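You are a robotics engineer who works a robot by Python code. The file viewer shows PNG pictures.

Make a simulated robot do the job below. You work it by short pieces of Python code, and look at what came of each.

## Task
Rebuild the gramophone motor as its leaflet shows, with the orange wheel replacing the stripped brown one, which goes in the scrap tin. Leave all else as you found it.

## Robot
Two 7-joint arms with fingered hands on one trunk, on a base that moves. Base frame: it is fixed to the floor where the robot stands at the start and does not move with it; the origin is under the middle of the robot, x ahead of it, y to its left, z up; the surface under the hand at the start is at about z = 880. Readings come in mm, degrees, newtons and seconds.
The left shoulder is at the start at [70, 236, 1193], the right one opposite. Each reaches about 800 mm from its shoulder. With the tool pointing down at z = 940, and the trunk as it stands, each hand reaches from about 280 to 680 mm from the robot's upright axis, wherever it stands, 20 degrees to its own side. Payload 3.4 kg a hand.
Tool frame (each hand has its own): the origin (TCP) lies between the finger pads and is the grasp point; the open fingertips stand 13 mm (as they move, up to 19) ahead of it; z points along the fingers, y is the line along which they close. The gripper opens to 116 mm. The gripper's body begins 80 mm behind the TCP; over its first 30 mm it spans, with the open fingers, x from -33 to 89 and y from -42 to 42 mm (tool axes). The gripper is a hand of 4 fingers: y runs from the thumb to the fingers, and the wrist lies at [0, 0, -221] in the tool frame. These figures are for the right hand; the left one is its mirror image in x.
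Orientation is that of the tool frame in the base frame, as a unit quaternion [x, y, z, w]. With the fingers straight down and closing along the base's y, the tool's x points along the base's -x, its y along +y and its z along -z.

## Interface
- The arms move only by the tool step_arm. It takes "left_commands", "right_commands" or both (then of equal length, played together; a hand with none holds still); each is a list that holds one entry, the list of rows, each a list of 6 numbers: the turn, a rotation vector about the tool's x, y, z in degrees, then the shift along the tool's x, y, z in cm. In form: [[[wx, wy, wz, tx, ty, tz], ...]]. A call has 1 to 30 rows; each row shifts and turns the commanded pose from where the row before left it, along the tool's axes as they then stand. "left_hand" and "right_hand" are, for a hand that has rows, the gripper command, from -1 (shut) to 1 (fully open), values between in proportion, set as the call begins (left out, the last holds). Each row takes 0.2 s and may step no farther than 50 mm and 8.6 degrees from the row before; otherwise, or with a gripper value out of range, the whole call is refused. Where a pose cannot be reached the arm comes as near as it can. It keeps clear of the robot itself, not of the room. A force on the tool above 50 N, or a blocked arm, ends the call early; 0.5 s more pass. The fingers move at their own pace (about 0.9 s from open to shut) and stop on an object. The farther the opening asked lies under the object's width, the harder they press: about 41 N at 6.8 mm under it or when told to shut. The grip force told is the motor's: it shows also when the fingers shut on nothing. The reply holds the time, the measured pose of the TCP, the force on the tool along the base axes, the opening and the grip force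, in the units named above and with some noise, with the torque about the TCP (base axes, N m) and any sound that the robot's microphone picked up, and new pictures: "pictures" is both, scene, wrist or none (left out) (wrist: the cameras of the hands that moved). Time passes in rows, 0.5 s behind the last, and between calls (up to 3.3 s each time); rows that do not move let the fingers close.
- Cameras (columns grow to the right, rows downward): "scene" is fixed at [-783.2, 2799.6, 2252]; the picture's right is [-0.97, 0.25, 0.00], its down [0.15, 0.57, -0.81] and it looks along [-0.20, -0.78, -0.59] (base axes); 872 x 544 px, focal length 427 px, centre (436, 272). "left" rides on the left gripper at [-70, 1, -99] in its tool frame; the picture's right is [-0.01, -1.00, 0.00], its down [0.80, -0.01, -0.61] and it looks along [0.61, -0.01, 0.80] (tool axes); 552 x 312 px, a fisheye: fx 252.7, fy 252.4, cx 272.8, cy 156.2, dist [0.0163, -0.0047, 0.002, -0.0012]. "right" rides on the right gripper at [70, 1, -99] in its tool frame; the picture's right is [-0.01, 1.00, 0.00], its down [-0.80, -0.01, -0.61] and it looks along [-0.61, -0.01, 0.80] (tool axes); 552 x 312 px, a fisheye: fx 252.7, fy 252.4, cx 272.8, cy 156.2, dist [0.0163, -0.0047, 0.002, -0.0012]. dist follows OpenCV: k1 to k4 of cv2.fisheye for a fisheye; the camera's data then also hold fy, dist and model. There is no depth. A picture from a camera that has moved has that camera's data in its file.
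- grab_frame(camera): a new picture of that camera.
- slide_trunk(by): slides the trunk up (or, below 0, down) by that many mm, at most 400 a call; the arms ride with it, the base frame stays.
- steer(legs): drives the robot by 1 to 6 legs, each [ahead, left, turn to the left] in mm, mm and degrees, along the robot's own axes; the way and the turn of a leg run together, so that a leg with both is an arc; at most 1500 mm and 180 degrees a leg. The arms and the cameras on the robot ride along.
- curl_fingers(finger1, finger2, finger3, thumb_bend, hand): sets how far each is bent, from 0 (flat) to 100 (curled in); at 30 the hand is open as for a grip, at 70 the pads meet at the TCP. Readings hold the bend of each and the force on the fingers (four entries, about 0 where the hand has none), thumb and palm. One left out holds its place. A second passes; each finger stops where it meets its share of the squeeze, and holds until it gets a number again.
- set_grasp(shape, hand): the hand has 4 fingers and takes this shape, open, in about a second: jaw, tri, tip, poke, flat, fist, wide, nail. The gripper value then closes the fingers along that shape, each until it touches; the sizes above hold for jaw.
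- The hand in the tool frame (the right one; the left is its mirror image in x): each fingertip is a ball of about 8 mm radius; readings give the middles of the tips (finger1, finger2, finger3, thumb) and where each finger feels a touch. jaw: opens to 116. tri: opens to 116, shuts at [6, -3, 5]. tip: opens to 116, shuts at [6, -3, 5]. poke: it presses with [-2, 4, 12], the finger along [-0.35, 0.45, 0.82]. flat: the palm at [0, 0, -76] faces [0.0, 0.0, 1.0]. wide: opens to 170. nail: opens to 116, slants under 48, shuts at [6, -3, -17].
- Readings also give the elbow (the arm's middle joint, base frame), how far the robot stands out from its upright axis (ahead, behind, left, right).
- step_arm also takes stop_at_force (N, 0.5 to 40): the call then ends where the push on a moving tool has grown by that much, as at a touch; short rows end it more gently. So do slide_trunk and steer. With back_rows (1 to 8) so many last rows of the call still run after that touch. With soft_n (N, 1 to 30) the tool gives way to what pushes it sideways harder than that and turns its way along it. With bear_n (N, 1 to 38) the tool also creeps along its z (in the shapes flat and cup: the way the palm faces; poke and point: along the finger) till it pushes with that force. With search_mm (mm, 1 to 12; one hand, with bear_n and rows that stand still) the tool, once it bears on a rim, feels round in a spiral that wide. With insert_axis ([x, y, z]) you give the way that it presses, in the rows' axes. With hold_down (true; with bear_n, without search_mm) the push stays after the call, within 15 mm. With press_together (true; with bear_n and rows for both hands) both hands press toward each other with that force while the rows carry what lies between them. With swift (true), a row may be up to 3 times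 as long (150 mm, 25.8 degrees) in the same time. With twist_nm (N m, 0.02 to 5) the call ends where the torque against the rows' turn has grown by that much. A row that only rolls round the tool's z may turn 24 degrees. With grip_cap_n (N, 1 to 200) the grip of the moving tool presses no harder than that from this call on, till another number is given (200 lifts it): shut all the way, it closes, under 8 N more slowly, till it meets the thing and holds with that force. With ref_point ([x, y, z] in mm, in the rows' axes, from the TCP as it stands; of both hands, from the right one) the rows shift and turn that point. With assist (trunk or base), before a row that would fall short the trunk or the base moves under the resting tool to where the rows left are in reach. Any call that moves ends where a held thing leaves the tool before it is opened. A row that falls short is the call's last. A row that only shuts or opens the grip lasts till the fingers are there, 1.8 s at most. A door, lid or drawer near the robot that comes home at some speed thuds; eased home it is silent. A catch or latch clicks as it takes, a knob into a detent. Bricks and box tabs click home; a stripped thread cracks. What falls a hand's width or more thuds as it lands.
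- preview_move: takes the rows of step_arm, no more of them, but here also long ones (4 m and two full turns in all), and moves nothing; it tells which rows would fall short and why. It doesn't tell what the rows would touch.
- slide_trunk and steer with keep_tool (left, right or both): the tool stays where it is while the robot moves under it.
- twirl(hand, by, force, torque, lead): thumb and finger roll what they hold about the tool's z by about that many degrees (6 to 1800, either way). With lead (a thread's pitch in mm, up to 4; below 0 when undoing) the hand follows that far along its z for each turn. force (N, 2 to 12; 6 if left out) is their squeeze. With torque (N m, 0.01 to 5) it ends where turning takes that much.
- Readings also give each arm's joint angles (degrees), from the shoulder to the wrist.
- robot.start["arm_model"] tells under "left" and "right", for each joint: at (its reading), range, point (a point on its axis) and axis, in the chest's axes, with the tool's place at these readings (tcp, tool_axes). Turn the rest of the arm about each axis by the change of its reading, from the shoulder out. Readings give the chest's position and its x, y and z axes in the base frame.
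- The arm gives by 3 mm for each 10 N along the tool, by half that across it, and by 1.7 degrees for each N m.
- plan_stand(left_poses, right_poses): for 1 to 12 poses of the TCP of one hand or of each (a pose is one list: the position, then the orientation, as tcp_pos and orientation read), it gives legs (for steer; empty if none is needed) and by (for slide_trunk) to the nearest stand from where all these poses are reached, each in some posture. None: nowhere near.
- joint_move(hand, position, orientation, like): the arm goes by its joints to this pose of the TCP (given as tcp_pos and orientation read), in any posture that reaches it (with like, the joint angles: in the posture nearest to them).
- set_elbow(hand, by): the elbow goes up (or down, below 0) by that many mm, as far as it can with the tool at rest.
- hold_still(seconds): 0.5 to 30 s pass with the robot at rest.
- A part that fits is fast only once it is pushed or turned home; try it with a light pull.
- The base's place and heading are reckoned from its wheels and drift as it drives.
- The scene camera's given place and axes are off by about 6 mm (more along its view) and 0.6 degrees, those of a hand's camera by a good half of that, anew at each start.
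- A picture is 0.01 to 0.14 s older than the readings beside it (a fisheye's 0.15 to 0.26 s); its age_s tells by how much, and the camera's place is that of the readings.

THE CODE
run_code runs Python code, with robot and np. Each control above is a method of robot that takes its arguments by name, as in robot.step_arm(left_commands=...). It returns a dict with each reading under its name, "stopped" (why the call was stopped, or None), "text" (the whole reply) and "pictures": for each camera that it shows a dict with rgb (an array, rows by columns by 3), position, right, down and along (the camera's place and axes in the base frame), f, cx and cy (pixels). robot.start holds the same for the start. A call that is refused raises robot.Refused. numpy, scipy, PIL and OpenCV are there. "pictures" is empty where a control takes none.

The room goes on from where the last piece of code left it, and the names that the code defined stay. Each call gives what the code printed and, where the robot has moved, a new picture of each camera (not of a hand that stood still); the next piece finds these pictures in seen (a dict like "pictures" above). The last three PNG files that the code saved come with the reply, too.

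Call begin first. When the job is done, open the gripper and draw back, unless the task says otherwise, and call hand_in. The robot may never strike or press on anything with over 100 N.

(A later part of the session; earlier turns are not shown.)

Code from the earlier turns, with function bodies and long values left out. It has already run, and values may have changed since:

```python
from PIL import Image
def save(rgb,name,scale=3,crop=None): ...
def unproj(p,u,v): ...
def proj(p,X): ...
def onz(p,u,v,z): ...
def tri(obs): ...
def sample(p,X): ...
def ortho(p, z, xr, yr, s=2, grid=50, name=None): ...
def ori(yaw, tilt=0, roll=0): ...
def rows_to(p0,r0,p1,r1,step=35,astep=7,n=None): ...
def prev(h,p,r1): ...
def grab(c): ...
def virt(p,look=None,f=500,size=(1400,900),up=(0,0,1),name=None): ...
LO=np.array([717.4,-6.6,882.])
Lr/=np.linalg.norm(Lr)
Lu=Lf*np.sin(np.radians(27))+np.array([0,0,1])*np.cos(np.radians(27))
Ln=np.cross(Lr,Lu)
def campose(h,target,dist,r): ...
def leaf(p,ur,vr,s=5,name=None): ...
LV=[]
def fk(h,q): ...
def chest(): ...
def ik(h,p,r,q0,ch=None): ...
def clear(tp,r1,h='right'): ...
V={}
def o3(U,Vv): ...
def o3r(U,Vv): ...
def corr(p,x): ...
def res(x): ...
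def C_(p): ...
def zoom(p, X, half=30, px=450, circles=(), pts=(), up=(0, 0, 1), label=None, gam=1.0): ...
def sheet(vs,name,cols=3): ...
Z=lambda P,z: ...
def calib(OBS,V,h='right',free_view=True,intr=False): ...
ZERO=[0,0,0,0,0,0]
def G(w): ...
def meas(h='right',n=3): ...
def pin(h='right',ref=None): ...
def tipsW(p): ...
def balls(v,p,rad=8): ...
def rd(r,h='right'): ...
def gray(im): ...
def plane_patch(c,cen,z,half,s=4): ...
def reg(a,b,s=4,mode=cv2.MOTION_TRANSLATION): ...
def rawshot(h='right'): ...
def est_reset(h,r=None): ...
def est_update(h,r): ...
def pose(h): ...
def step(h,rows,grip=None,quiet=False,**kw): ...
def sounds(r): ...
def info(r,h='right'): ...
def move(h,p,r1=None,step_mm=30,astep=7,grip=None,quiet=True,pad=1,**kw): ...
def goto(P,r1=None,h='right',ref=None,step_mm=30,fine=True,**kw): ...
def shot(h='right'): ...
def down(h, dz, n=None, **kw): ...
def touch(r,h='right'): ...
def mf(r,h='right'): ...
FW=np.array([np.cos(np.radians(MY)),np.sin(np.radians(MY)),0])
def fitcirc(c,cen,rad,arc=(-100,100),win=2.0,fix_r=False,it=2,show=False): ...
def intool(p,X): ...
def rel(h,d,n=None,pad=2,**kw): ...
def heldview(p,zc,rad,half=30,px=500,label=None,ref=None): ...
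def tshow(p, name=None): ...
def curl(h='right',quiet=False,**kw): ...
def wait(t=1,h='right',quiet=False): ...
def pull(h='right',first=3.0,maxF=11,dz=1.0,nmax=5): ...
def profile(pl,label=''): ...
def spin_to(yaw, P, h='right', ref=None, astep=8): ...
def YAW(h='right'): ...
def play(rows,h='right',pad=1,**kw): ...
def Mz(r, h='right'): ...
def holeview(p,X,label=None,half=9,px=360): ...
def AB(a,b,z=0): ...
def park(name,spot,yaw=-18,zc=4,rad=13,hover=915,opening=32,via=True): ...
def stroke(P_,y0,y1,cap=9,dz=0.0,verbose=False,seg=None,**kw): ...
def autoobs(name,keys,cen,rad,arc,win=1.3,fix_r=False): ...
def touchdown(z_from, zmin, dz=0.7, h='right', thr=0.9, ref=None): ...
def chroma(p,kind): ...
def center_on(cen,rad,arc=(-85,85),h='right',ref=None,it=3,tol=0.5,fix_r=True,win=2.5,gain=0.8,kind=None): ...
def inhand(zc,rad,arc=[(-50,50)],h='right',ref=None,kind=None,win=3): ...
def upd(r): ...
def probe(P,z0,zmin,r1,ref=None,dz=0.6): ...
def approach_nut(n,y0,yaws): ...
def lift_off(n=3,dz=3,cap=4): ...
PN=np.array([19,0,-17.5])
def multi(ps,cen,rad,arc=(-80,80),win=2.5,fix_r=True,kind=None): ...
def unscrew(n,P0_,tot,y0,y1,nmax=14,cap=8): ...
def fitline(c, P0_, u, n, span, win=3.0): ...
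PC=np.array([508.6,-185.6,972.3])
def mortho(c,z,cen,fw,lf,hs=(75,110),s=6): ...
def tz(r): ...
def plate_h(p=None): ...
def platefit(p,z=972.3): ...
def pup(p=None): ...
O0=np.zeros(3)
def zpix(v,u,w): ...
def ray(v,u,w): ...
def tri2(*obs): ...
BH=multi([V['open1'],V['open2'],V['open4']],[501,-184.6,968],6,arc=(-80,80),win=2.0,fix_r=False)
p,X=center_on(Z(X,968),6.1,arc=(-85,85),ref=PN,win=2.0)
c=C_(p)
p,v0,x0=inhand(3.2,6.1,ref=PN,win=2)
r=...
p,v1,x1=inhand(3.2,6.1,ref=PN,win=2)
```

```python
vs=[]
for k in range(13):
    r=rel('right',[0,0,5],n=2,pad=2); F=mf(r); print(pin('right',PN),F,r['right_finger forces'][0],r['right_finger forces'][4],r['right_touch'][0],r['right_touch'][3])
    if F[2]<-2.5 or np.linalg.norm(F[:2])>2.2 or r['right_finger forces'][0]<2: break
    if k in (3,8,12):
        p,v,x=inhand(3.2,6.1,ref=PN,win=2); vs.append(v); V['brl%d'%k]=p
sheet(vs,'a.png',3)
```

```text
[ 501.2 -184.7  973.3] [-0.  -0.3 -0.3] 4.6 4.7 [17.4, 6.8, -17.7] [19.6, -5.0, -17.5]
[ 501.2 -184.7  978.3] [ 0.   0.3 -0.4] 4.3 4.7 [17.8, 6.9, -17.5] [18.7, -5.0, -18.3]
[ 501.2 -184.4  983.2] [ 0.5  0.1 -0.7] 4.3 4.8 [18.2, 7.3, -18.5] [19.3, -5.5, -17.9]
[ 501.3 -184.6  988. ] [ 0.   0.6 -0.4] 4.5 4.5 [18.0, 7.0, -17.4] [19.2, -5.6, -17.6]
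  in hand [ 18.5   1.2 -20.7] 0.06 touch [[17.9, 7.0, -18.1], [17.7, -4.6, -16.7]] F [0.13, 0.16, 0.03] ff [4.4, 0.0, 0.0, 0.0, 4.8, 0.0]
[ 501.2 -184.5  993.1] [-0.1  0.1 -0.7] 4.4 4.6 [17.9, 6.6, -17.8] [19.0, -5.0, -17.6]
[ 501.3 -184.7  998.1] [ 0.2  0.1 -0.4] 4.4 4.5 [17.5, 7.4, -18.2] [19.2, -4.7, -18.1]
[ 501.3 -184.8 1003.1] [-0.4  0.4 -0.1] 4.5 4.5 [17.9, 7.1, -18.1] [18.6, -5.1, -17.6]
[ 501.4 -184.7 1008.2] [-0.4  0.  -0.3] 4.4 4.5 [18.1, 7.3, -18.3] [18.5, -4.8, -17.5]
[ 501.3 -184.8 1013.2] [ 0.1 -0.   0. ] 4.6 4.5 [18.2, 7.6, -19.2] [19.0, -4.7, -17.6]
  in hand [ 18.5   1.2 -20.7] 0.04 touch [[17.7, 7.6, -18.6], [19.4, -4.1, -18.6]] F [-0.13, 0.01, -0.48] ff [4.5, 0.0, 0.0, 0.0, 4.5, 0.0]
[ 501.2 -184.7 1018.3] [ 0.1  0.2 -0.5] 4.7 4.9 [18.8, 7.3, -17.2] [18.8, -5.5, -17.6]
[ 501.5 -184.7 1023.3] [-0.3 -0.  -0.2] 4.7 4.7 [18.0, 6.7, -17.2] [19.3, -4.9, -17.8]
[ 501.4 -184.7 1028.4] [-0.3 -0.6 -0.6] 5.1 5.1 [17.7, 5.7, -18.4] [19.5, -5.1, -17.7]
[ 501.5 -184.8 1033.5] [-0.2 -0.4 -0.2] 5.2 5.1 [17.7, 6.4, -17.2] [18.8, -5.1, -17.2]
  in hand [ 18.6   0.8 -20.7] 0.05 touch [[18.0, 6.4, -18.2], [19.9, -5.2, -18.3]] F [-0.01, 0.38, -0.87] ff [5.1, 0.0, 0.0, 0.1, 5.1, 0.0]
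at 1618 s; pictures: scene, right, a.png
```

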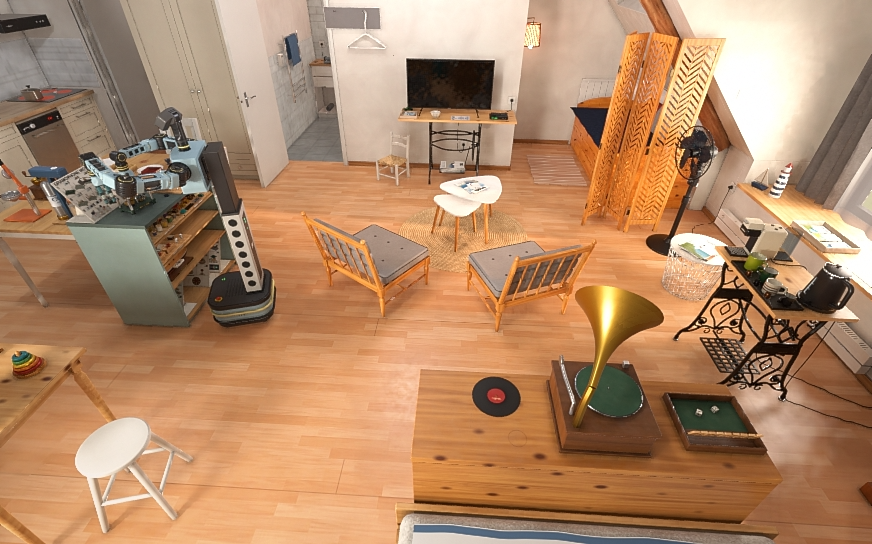

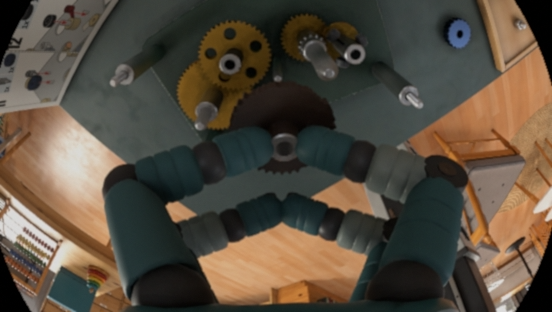

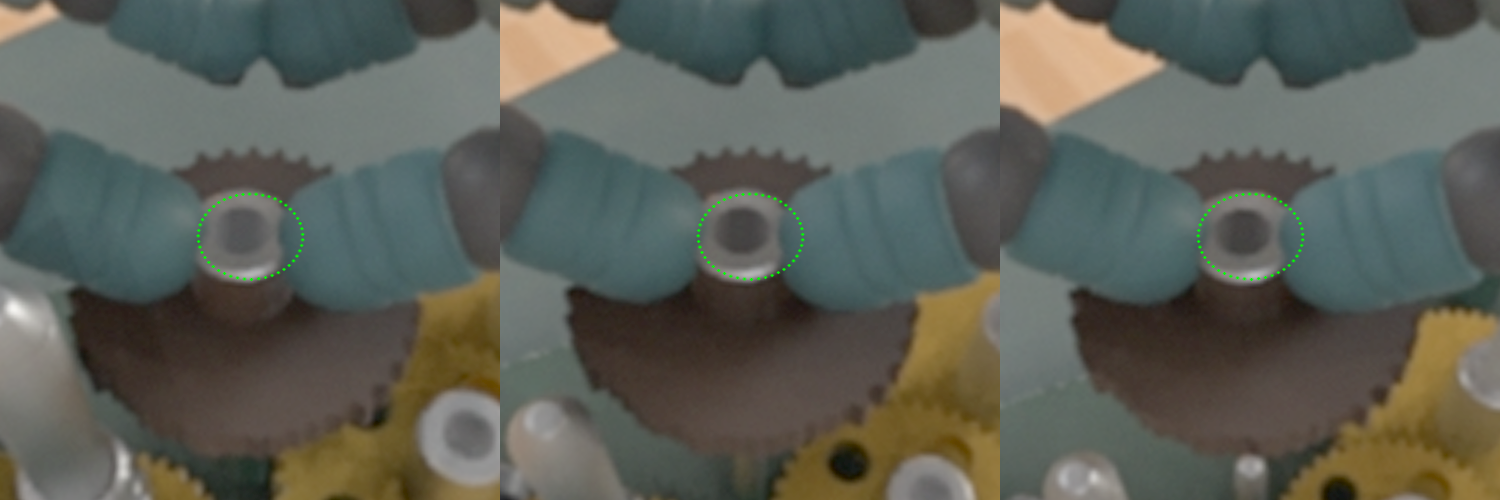

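```python
vs=[zoom(C_(V[k]),[560,-760,915],130,500,label=str(k)) for k in (8,6,5,'open2','open4',1)]
sheet(vs,'a.png',3); TV=vs
```

```text
at 1618 s; pictures: a.png
```

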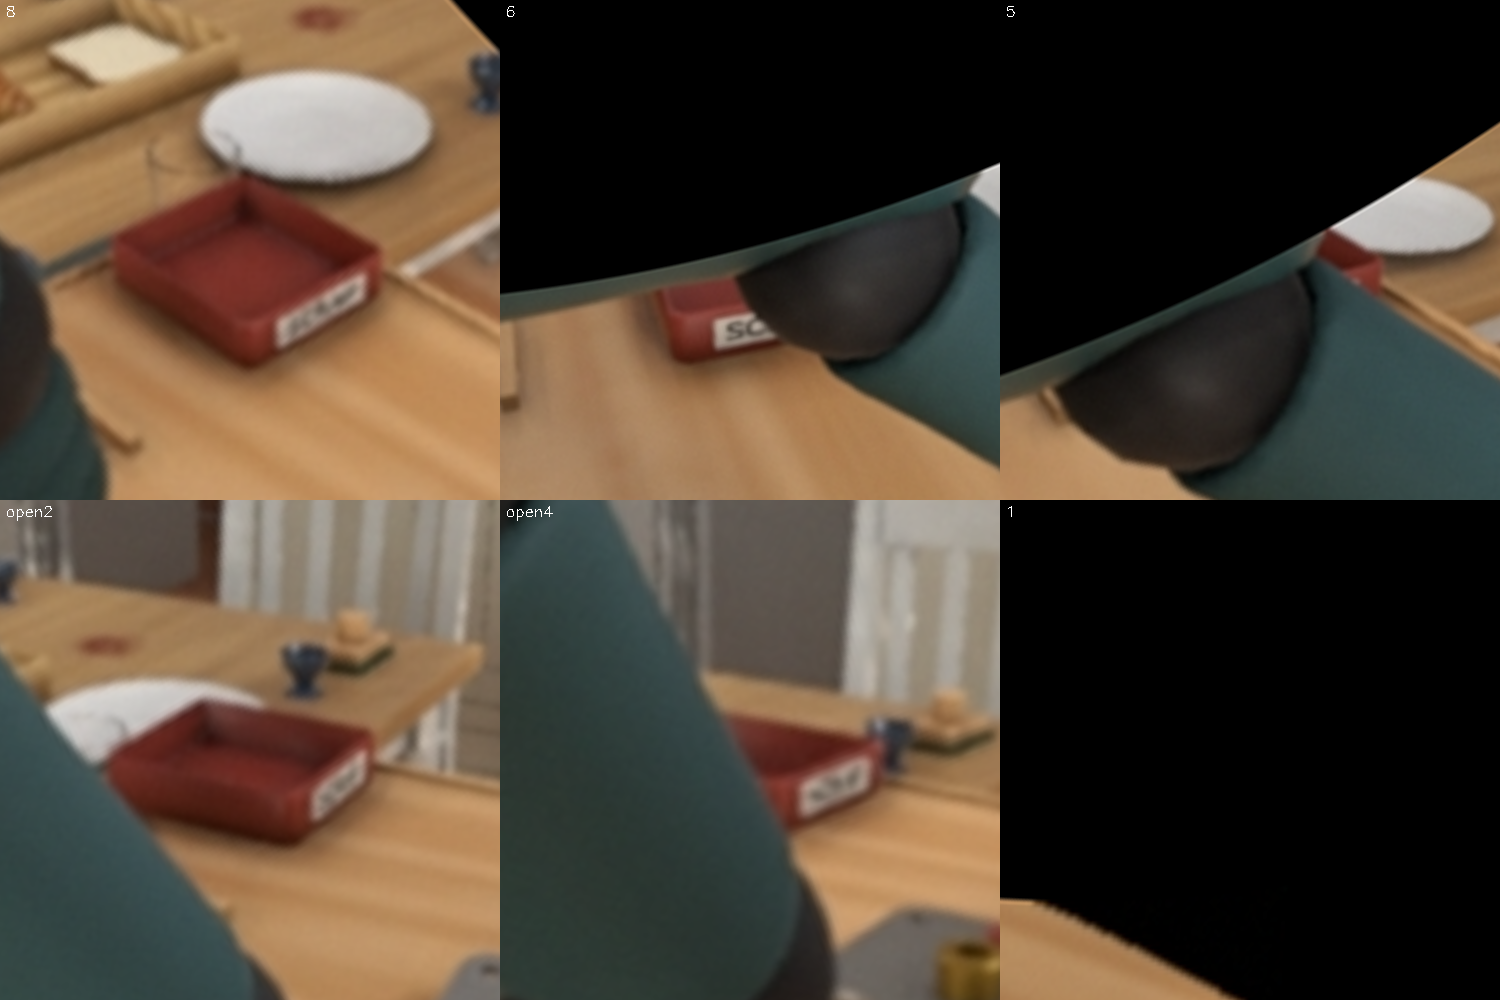

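```python
a,b=TV[0],TV[3]
TC={}
for n,(u1,u2) in dict(FLtop=((252,327),(297,293)),FRtop=((381,250),(373,233)),BRtop=((243,178),(205,202)),BLtop=((115,238),(108,262)),FLbot=((250,367),(293,343))).items():
    TC[n],e=tri2((a,*u1),(b,*u2)); X=TC[n]; print(n,X,e,'ab',X[0]*0.951-X[1]*0.309,X[0]*0.309+X[1]*0.951)
TIN=np.mean([TC[k] for k in('FLtop','FRtop','BRtop','BLtop')],0); print(TIN)
def ab(X): return np.array([X[0]*0.951-X[1]*0.309,X[0]*0.309+X[1]*0.951])
for yaw,tilt in ((-50,0),(-50,30),(-50,45),(-50,60),(-50,75),(-50,90)):
    r1=ori(yaw,tilt); tp=Z(TIN,960)-r1.apply(PN)
    r=robot.plan_stand(right_poses=[list(map(float,np.r_[tp,r1.as_quat()]))]); print(yaw,tilt,r['text'][:200].replace('\n',' '))
```

```text
FLtop [ 524.6 -698.3  919.7] [1.23, 1.23] ab 714.636062540166 -501.97564837606745
FRtop [ 499.2 -789.9  917.6] [0.04, 0.04] ab 718.8564139130302 -596.9767874189735
BRtop [ 597.5 -818.2  918.1] [0.23, 0.23] ab 821.0441120304546 -593.5000362827469
BLtop [ 630.8 -739.1  911.4] [0.27, 0.27] ab 828.2414986959734 -508.0001547369503
FLbot [ 526.9 -701.   892.5] [0.73, 0.73] ab 717.6693216379243 -503.8158782179422
[ 563.  -761.4  916.7]
-50 0 legs: [[-75.0, -450.0, 0.0], [0.0, 0.0, 30.0]] by: 0.0
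-50 30 legs: [[0.0, -225.0, 0.0], [0.0, 0.0, 15.0]] by: -100.0
-50 45 legs: [[0.0, -225.0, 0.0]] by: -100.0
-50 60 legs: [[0.0, -150.0, 0.0]] by: -100.0
-50 75 legs: [[0.0, -150.0, 0.0]] by: -100.0
-50 90 legs: [[0.0, -150.0, 0.0]] by: -100.0
at 1618 s; pictures: scene
```

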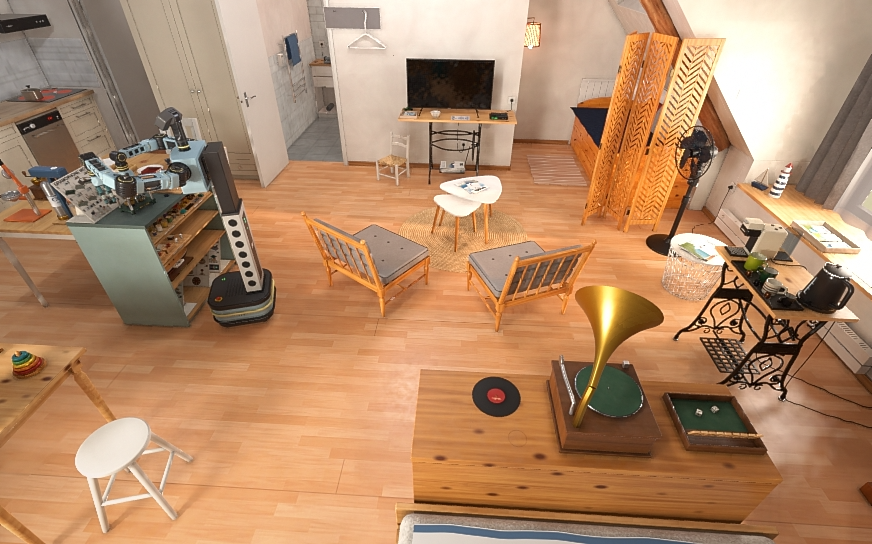

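```python
def prevt(tp,r1,h='right'):
    p0,r0=pose(h)
    rows=rows_to(p0,r0,Z([450,-300],1080),ori(30),200,25)+rows_to(Z([450,-300],1080),ori(30),np.array(tp,float),r1,200,25)
    r=robot.preview_move(**{h+'_commands':[rows]}); return r['text'].split('right fingertips')[0].replace('\n',' ')
for yaw,tilt in ((-47,45),(-47,60),(-47,75)):
    r1=ori(yaw,tilt); tp=np.array([546,-743,932])-r1.apply(PN); print(yaw,tilt,prevt(tp,r1))
for yaw in (-18,-60,60):
    r1=ori(yaw); tp=np.array([303.4,-674.8,945])-r1.apply(PN); print('A4',yaw,prevt(tp,r1))
    tp=np.array([303.4,-674.8,985])-r1.apply(PN); print('A4 hi',yaw,prevt(tp,r1))
```

```text
-47 45 right hand would fall short: row 8 (row 8: the arm is stretched; short by 7.0 mm and 1.0 degrees; the last pose is in reach with the trunk moved by -50.0 mm; with assist the robot looks for a place from which the rows are in reach) 
-47 60 every row is in reach 
-47 75 every row is in reach 
A4 -18 every row is in reach 
A4 hi -18 every row is in reach 
A4 -60 every row is in reach 
A4 hi -60 every row is in reach 
A4 60 right hand would fall short: row 7 (row 7: joint 7 at its end (1 is at the shoulder); short by 10.0 mm and 1.0 degrees; another posture of the arm reaches the last pose; with assist the robot looks for a place from which the rows are in reach) 
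A4 hi 60 right hand would fall short: row 6 (row 6: joint 7 at its end (1 is at the shoulder); short by 7.0 mm and 1.0 degrees; another posture of the arm reaches the last pose; with assist the robot looks for a place from which the rows are in reach)
at 1618 s; pictures: scene
```

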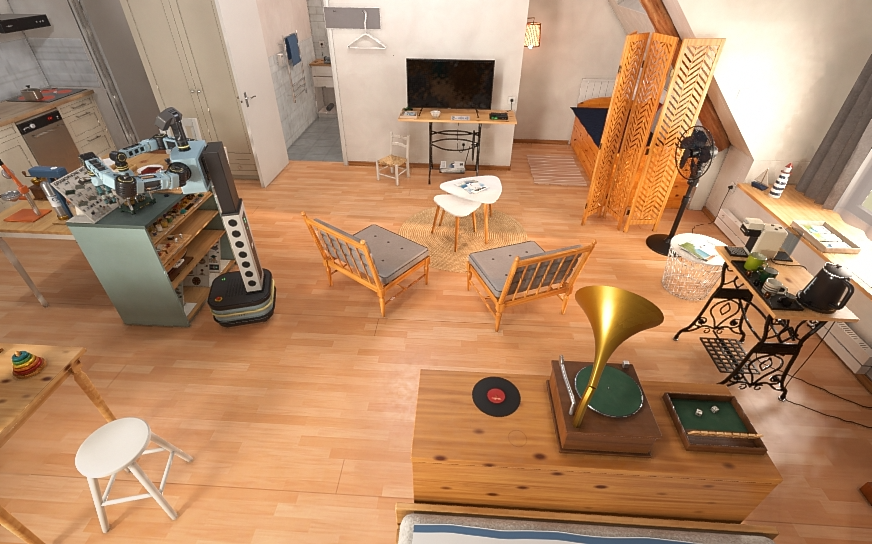

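```python
r=rel('right',[0,0,42],n=4,pad=1); V['post1']=shot('right')
r=play(spin_to(40,[455,-260,1075],ref=PN),pad=1); V['post2']=shot('right'); print(r['right_finger forces'])
r=play(spin_to(-47,[430,-520,1060],ref=PN),pad=1); print(r['right_finger forces'],r['right_touch'],r['right_joint angles'])
p,v0,x=inhand(3.2,6.1,ref=PN,win=2)
r=upd(robot.slide_trunk(by=-110,keep_tool='right')); est_reset('right',r); est_reset('left',r); print(r['text'][-300:]); info(r)
def prv(tp,r1,h='right'):
    p0,r0=pose(h)
    r=robot.preview_move(**{h+'_commands':[rows_to(p0,r0,np.array(tp,float),r1,100,20)]}); return r['text'].split('right fingertips')[0].replace('\n',' ')
for tilt in (25,35,45):
    r1=ori(-47,tilt); print(tilt,prv(np.array([553,-750,935])-r1.apply(PN),r1),prv(np.array([553,-750,985])-r1.apply(PN),r1))
```

```text
[5.2, 0.0, 0.0, 0.1, 5.2, 0.0]
[5.1, 0.0, 0.1, 0.1, 5.1, 0.0] [[18.3, 6.4, -17.2], None, None, [19.5, -5.2, -18.1]] [86.4, 81.5, -82.6, 81.2, 88.7, -93.7, -43.6]
  in hand [ 18.7   0.8 -20.7] 0.04 touch [[17.9, 5.2, -17.6], [19.6, -4.8, -18.2]] F [0.1, -0.21, -0.61] ff [5.1, 0.0, 0.0, 0.1, 5.1, 0.0]
.3, 85.8, -111.3, -45.0]
right_elbow: [159.8, -499.2, 1154.8]
trunk travel left (down, up): [-642.0, 298.0]
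robot x, y, heading: [0.3, 0.8, -0.2]
stands out: [547.0, 263.0, 505.0, 599.0]
chest position: [4.1, -1.1, 1137.0]
chest axes: [[1.0, 0.0, -0.0025], [0.0, 1.0, 0.0008], [0.0025, -0.0008, 1.0]]
r t 1629.2 pos [443.8, -533.2, 1041.7] yaw -46.8 F [0.5, 0.7, -0.2] M [-0.03, -0.02, -0.01] w 5.3 gf 6.4 ff [5.2, 0.1, 0.0, 0.0, 5.1, 0.0] stop None
25 right hand would fall short: row 2, 3 (row 2: the arm is stretched; short by 4.0 mm and 0.0 degrees; no clear posture reaches the last pose from here; it does with the base 71.0 mm ahead and -71.0 to the left; with assist the robot looks for a place from which the rows are in reach)  right hand would fall short: row 2, 3 (row 2: the arm is stretched; short by 10.0 mm and 1.0 degrees; no clear posture reaches the last pose from here; it does with the base 71.0 mm ahead and -71.0 to the left; with assist the robot looks for a place from which the rows are in reach) 
35 right hand would fall short: row 3 (row 3: the arm is stretched; short by 49.0 mm and 6.0 degrees; no clear posture reaches the last pose from here; it does with the base 0.0 mm ahead and -100.0 to the left; with assist the robot looks for a place from which the rows are in reach)  right hand would fall short: row 3 (row 3: the arm is stretched; short by 50.0 mm and 6.0 degrees; no clear posture reaches the last pose from here; it does with the base 0.0 mm ahead and -100.0 to the left; it does with the tool turned by [-22.0, -20.0, 0.0] degrees about the base axes; with assist the robot looks for a place from which the rows are in reach) 
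45 every row is in reach  every row is in reach
at 1629 s; pictures: scene, right, left
```

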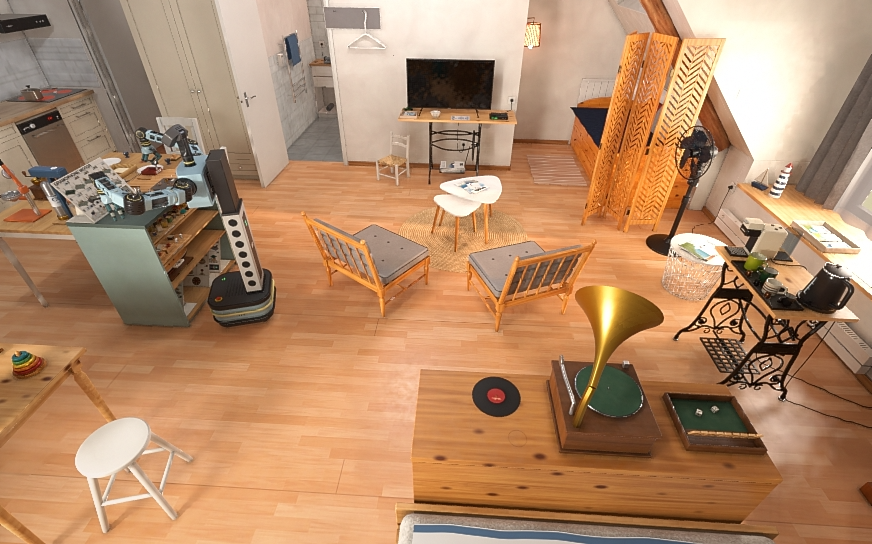

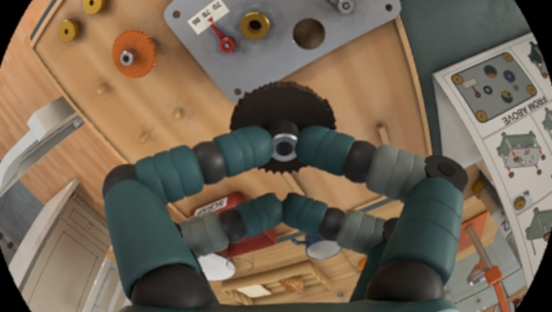

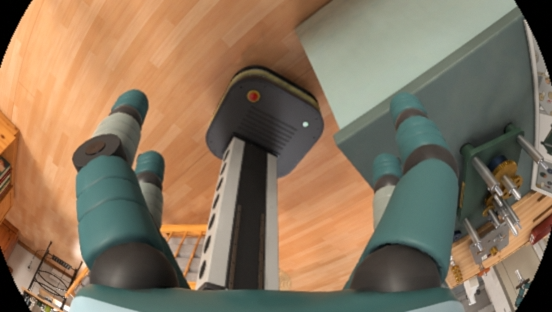

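```python
rT=ori(-47,50)
r=goto([480,-660,990],rT,ref=PN,step_mm=20,pad=2); print(r['right_finger forces'],r['right_touch'],r['right_joint angles'])
p=shot('right'); V['tin1']=p; c=C_(p)
pts=[TC[k] for k in('FLtop','FRtop','BRtop','BLtop')]
sheet([zoom(c,pin('right',PN),35,600),zoom(c,TIN,90,600,pts=pts)],'a.png',2)
```

```text
[5.1, 0.0, 0.1, 0.0, 5.1, 0.0] [[19.5, 5.1, -17.4], None, None, [19.3, -5.9, -18.8]] [82.0, 94.3, -82.7, 91.5, 50.4, -56.2, -32.6]
at 1633 s; pictures: scene, right, a.png
```

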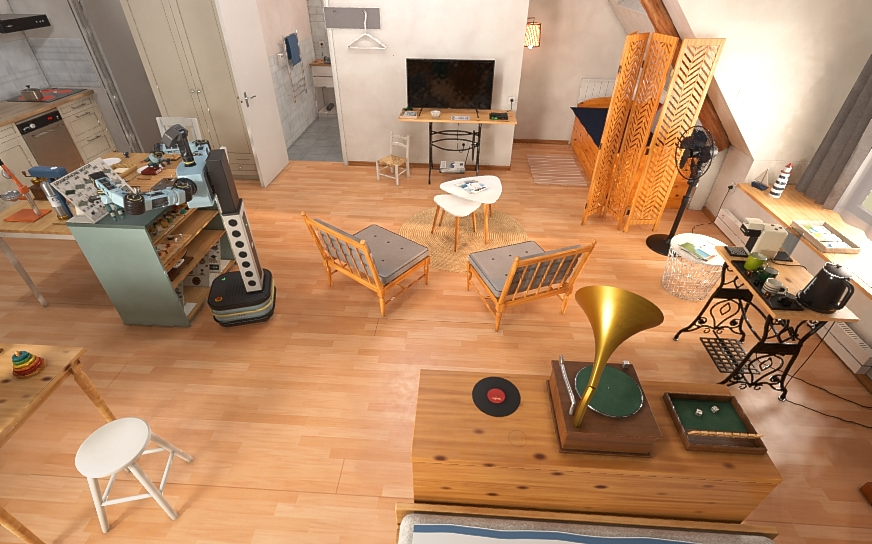

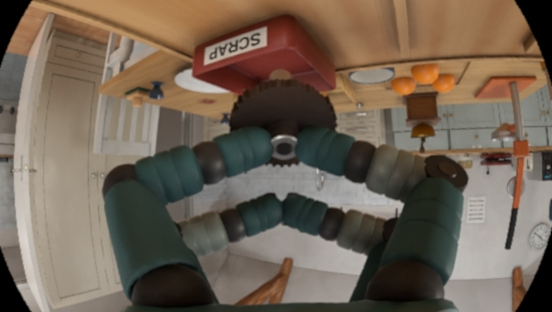

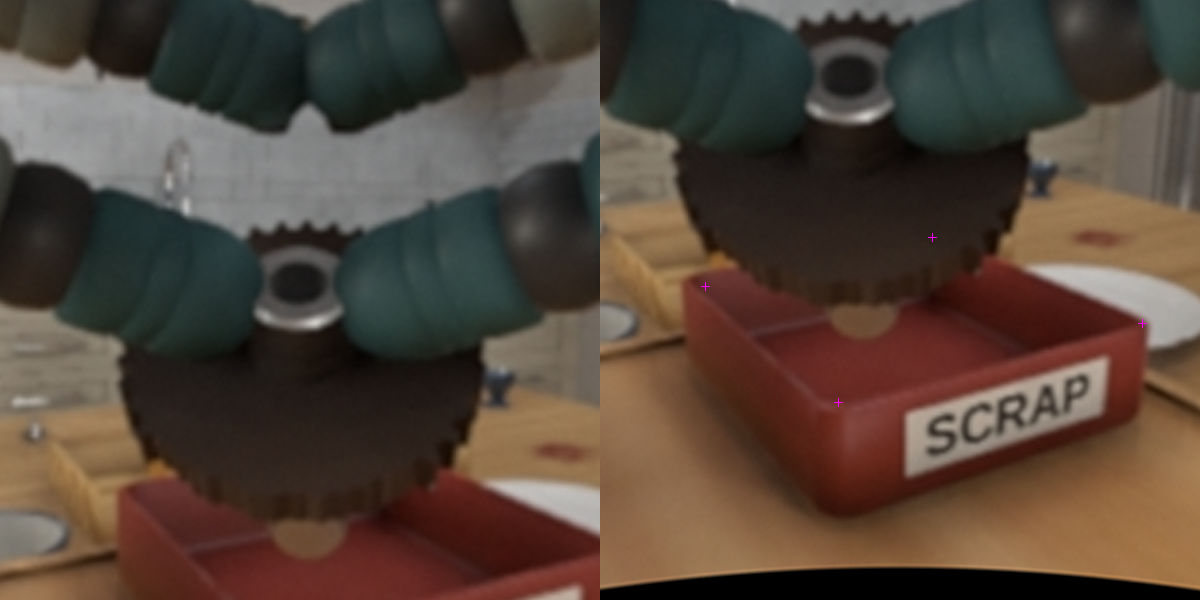

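```python
r=goto([555,-751,985],rT,ref=PN,step_mm=20,pad=1,fine=False); print(r['right_finger forces'],r['right_joint angles'])
r=goto([555,-751,948],rT,ref=PN,step_mm=10,pad=1); print(r['right_finger forces'],mf(r))
pa=shot('right')
r=down('right',17,n=9,stop_at_force=1.5,quiet=True); print(pin('right',PN),r['right_finger forces'],mf(r),r.get('right_touch'))
p=shot('right'); V['tin2']=p
Image.fromarray(np.vstack([pa['rgb'],p['rgb']])).resize((1104,1248),Image.LANCZOS).save('a.png')
```

```text
[5.2, 0.0, 0.0, 0.1, 5.0, 0.1] [83.1, 68.0, -78.5, 40.8, 63.3, -45.0, -61.7]
[5.1, 0.0, 0.0, 0.1, 5.1, 0.0] [-0.3 -0.1 -0.8]
[ 555.2 -751.4  930.6] [5.5, 0.0, 0.0, 0.0, 5.4, 0.0] [-0.2  0.1  0.2] [[19.8, 7.1, -17.8], None, None, [18.6, -5.3, -18.3]]
at 1640 s; pictures: scene, right, a.png
```

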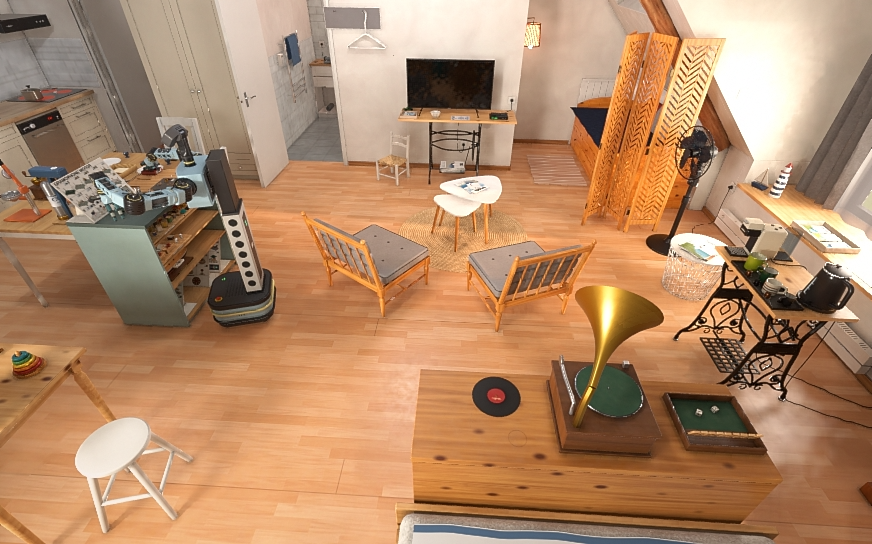

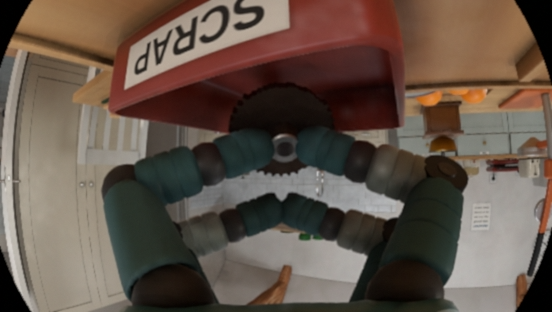

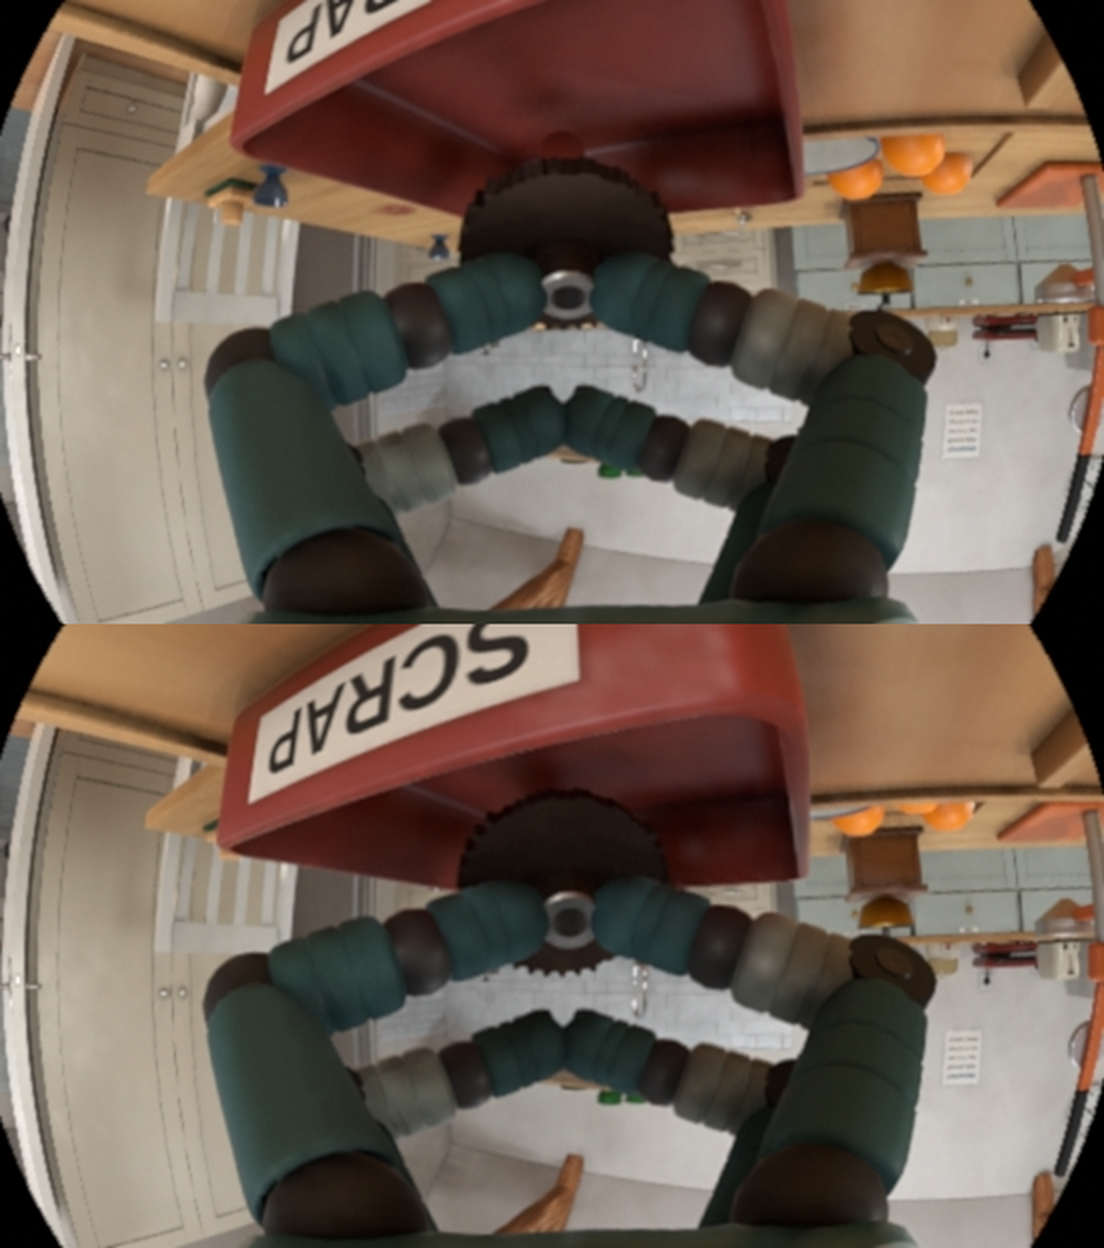

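```python
r=step('right',[ZERO]*5,grip=G(28),quiet=True); print(r['right_finger forces'],mf(r))
r=rel('right',[0,0,45],n=5,pad=1); print(r['right_finger forces'])
r=goto([490,-680,1040],ori(-47,25),ref=PN,step_mm=20,pad=2)
r=step('right',[ZERO]*4,grip=1,quiet=True)
p=shot('right'); V['tin3']=p; c=C_(p)
sheet([zoom(c,TIN,80,800,pts=pts,gam=0.7)],'a.png',1)
```

```text
[0.0, 0.0, 0.0, 0.1, 0.0, 0.0] [0.  0.2 0. ]
[0.0, 0.0, 0.0, 0.1, 0.0, 0.1]
at 1647 s; pictures: scene, right, a.png
```

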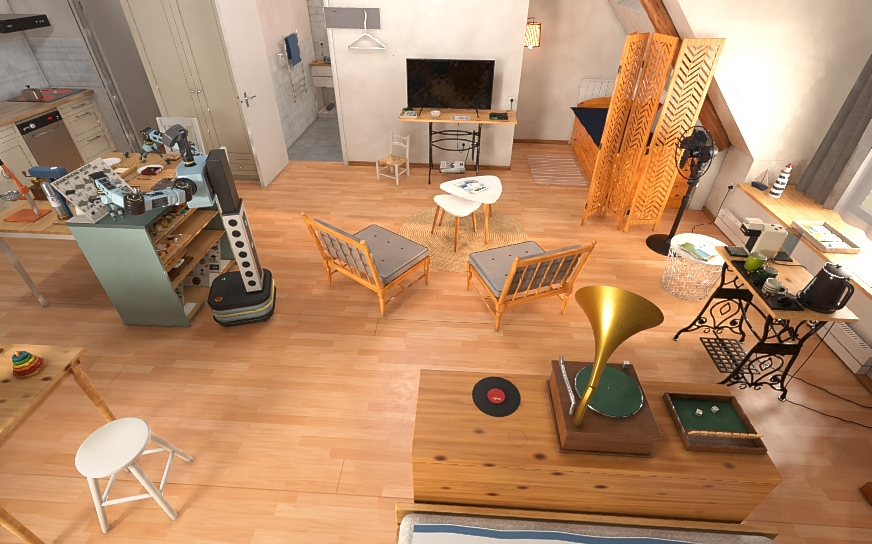

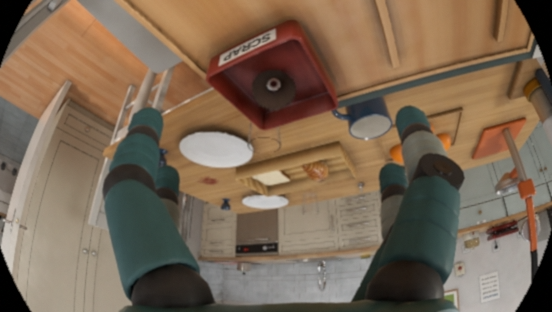

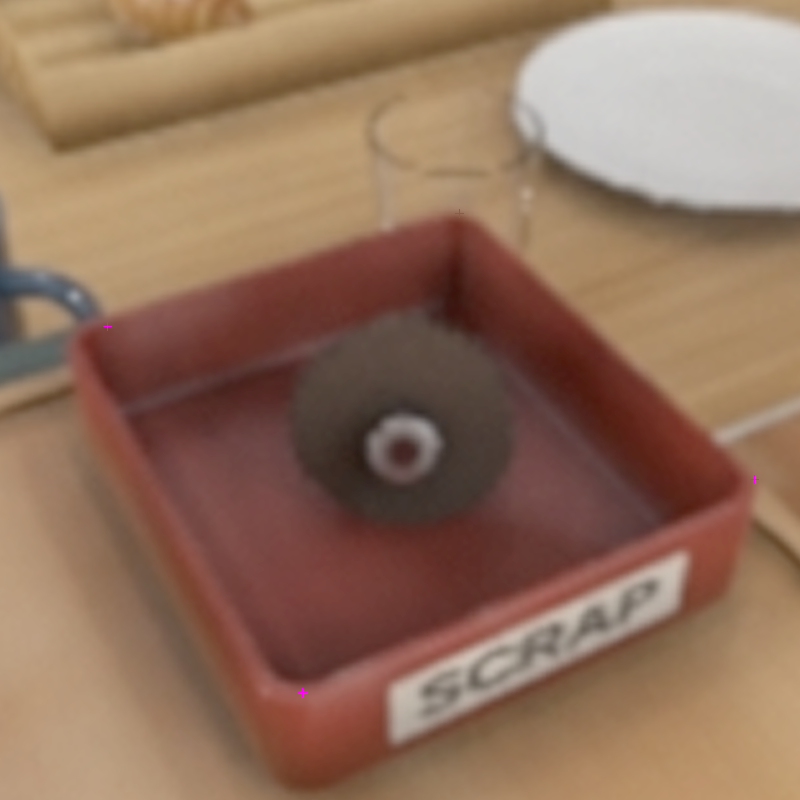

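```python
r=goto([420,-480,1060],ori(-40),ref=O0,step_mm=25,pad=1,fine=False)
r=upd(robot.slide_trunk(by=108,keep_tool='right')); est_reset('right',r); est_reset('left',r); print(r['chest position'],r['right_joint angles'])
r=upd(robot.set_grasp(shape='jaw',hand='right'))
r3=ori(-32.55,0); tp=Z(PC,1030)-60*FW
r=goto(Z(tp,1060),r3,ref=O0,step_mm=25,fine=False,pad=0); r=goto(tp,r3,ref=O0,pad=2); pE=shot('right'); V['post3']=pE
tp=Z(PC,960)-105*FW
r=goto(Z(tp,1030),r3,ref=O0,step_mm=20,fine=False,pad=0); r=goto(tp,r3,ref=O0,step_mm=20,pad=2); pF=shot('right'); V['post4']=pF
r=goto(Z(tp,1060),r3,ref=O0,step_mm=25,fine=False,pad=0)
vs=[zoom(C_(V[k]),[501,-184.6,940],50,600,gam=0.7,pts=[(501,-184.6,z) for z in (910,950,960)]) for k in ('post3','post4','post1','post2')]
sheet(vs,'a.png',2); PV=vs
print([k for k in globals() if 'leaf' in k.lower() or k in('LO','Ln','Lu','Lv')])
```

```text
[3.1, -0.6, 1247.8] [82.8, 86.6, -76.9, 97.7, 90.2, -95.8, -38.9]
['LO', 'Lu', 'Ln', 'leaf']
at 1663 s; pictures: scene, right, left, a.png
```

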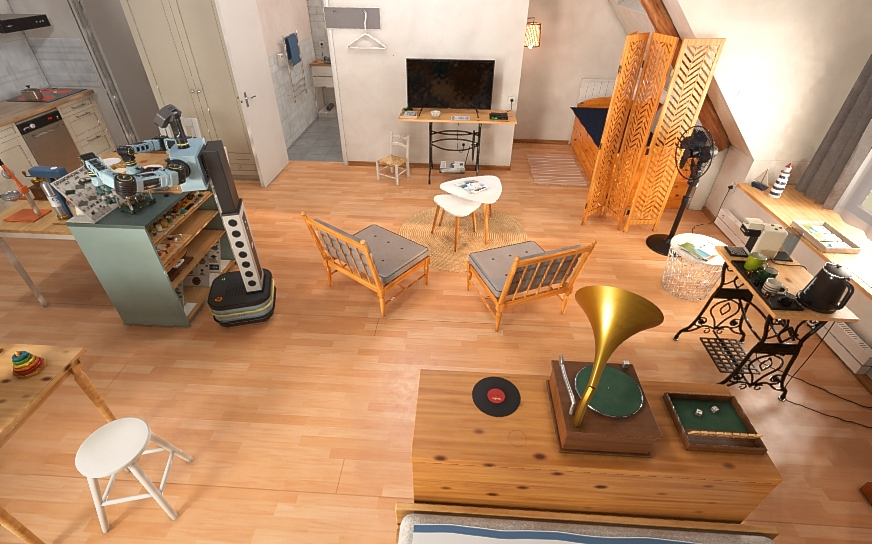

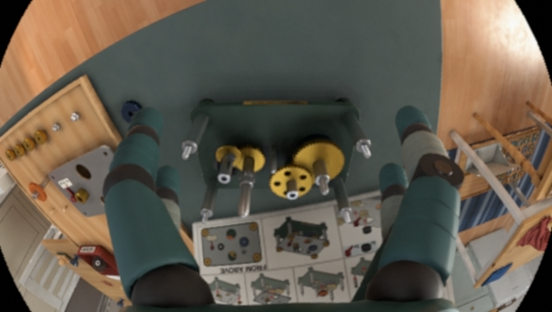

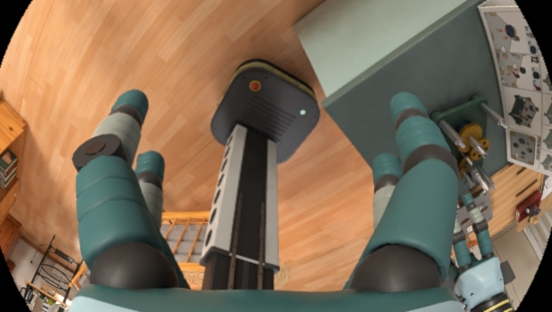

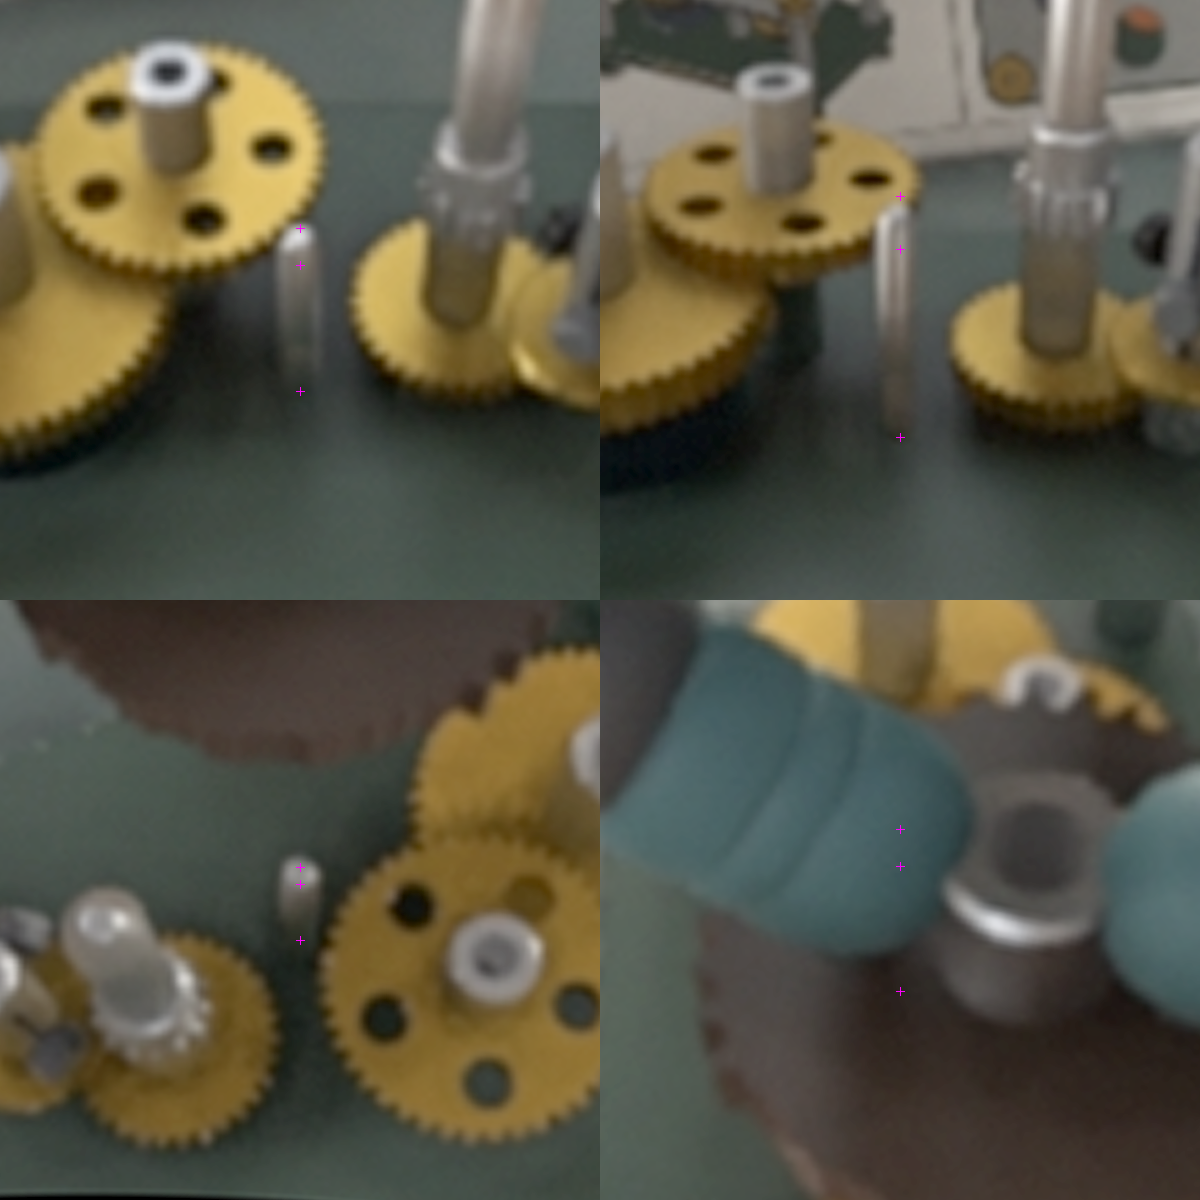

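```python
import os
for i,q in enumerate(LV):
    d=(LO-q['position'])@Ln/(q['along']@Ln); X=q['position']+d*q['along']-LO; print(i,np.round([X@Lr,X@Lu,d]))
ims=[leaf(q,(-20,400),(-10,330),s=2) for q in LV]
sheet(ims,'a.png',2)
```

```text
0 [205. 168. 284.]
1 [294. 196. 191.]
2 [299. 124. 190.]
3 [294. 123. 193.]
at 1663 s; pictures: a.png
```

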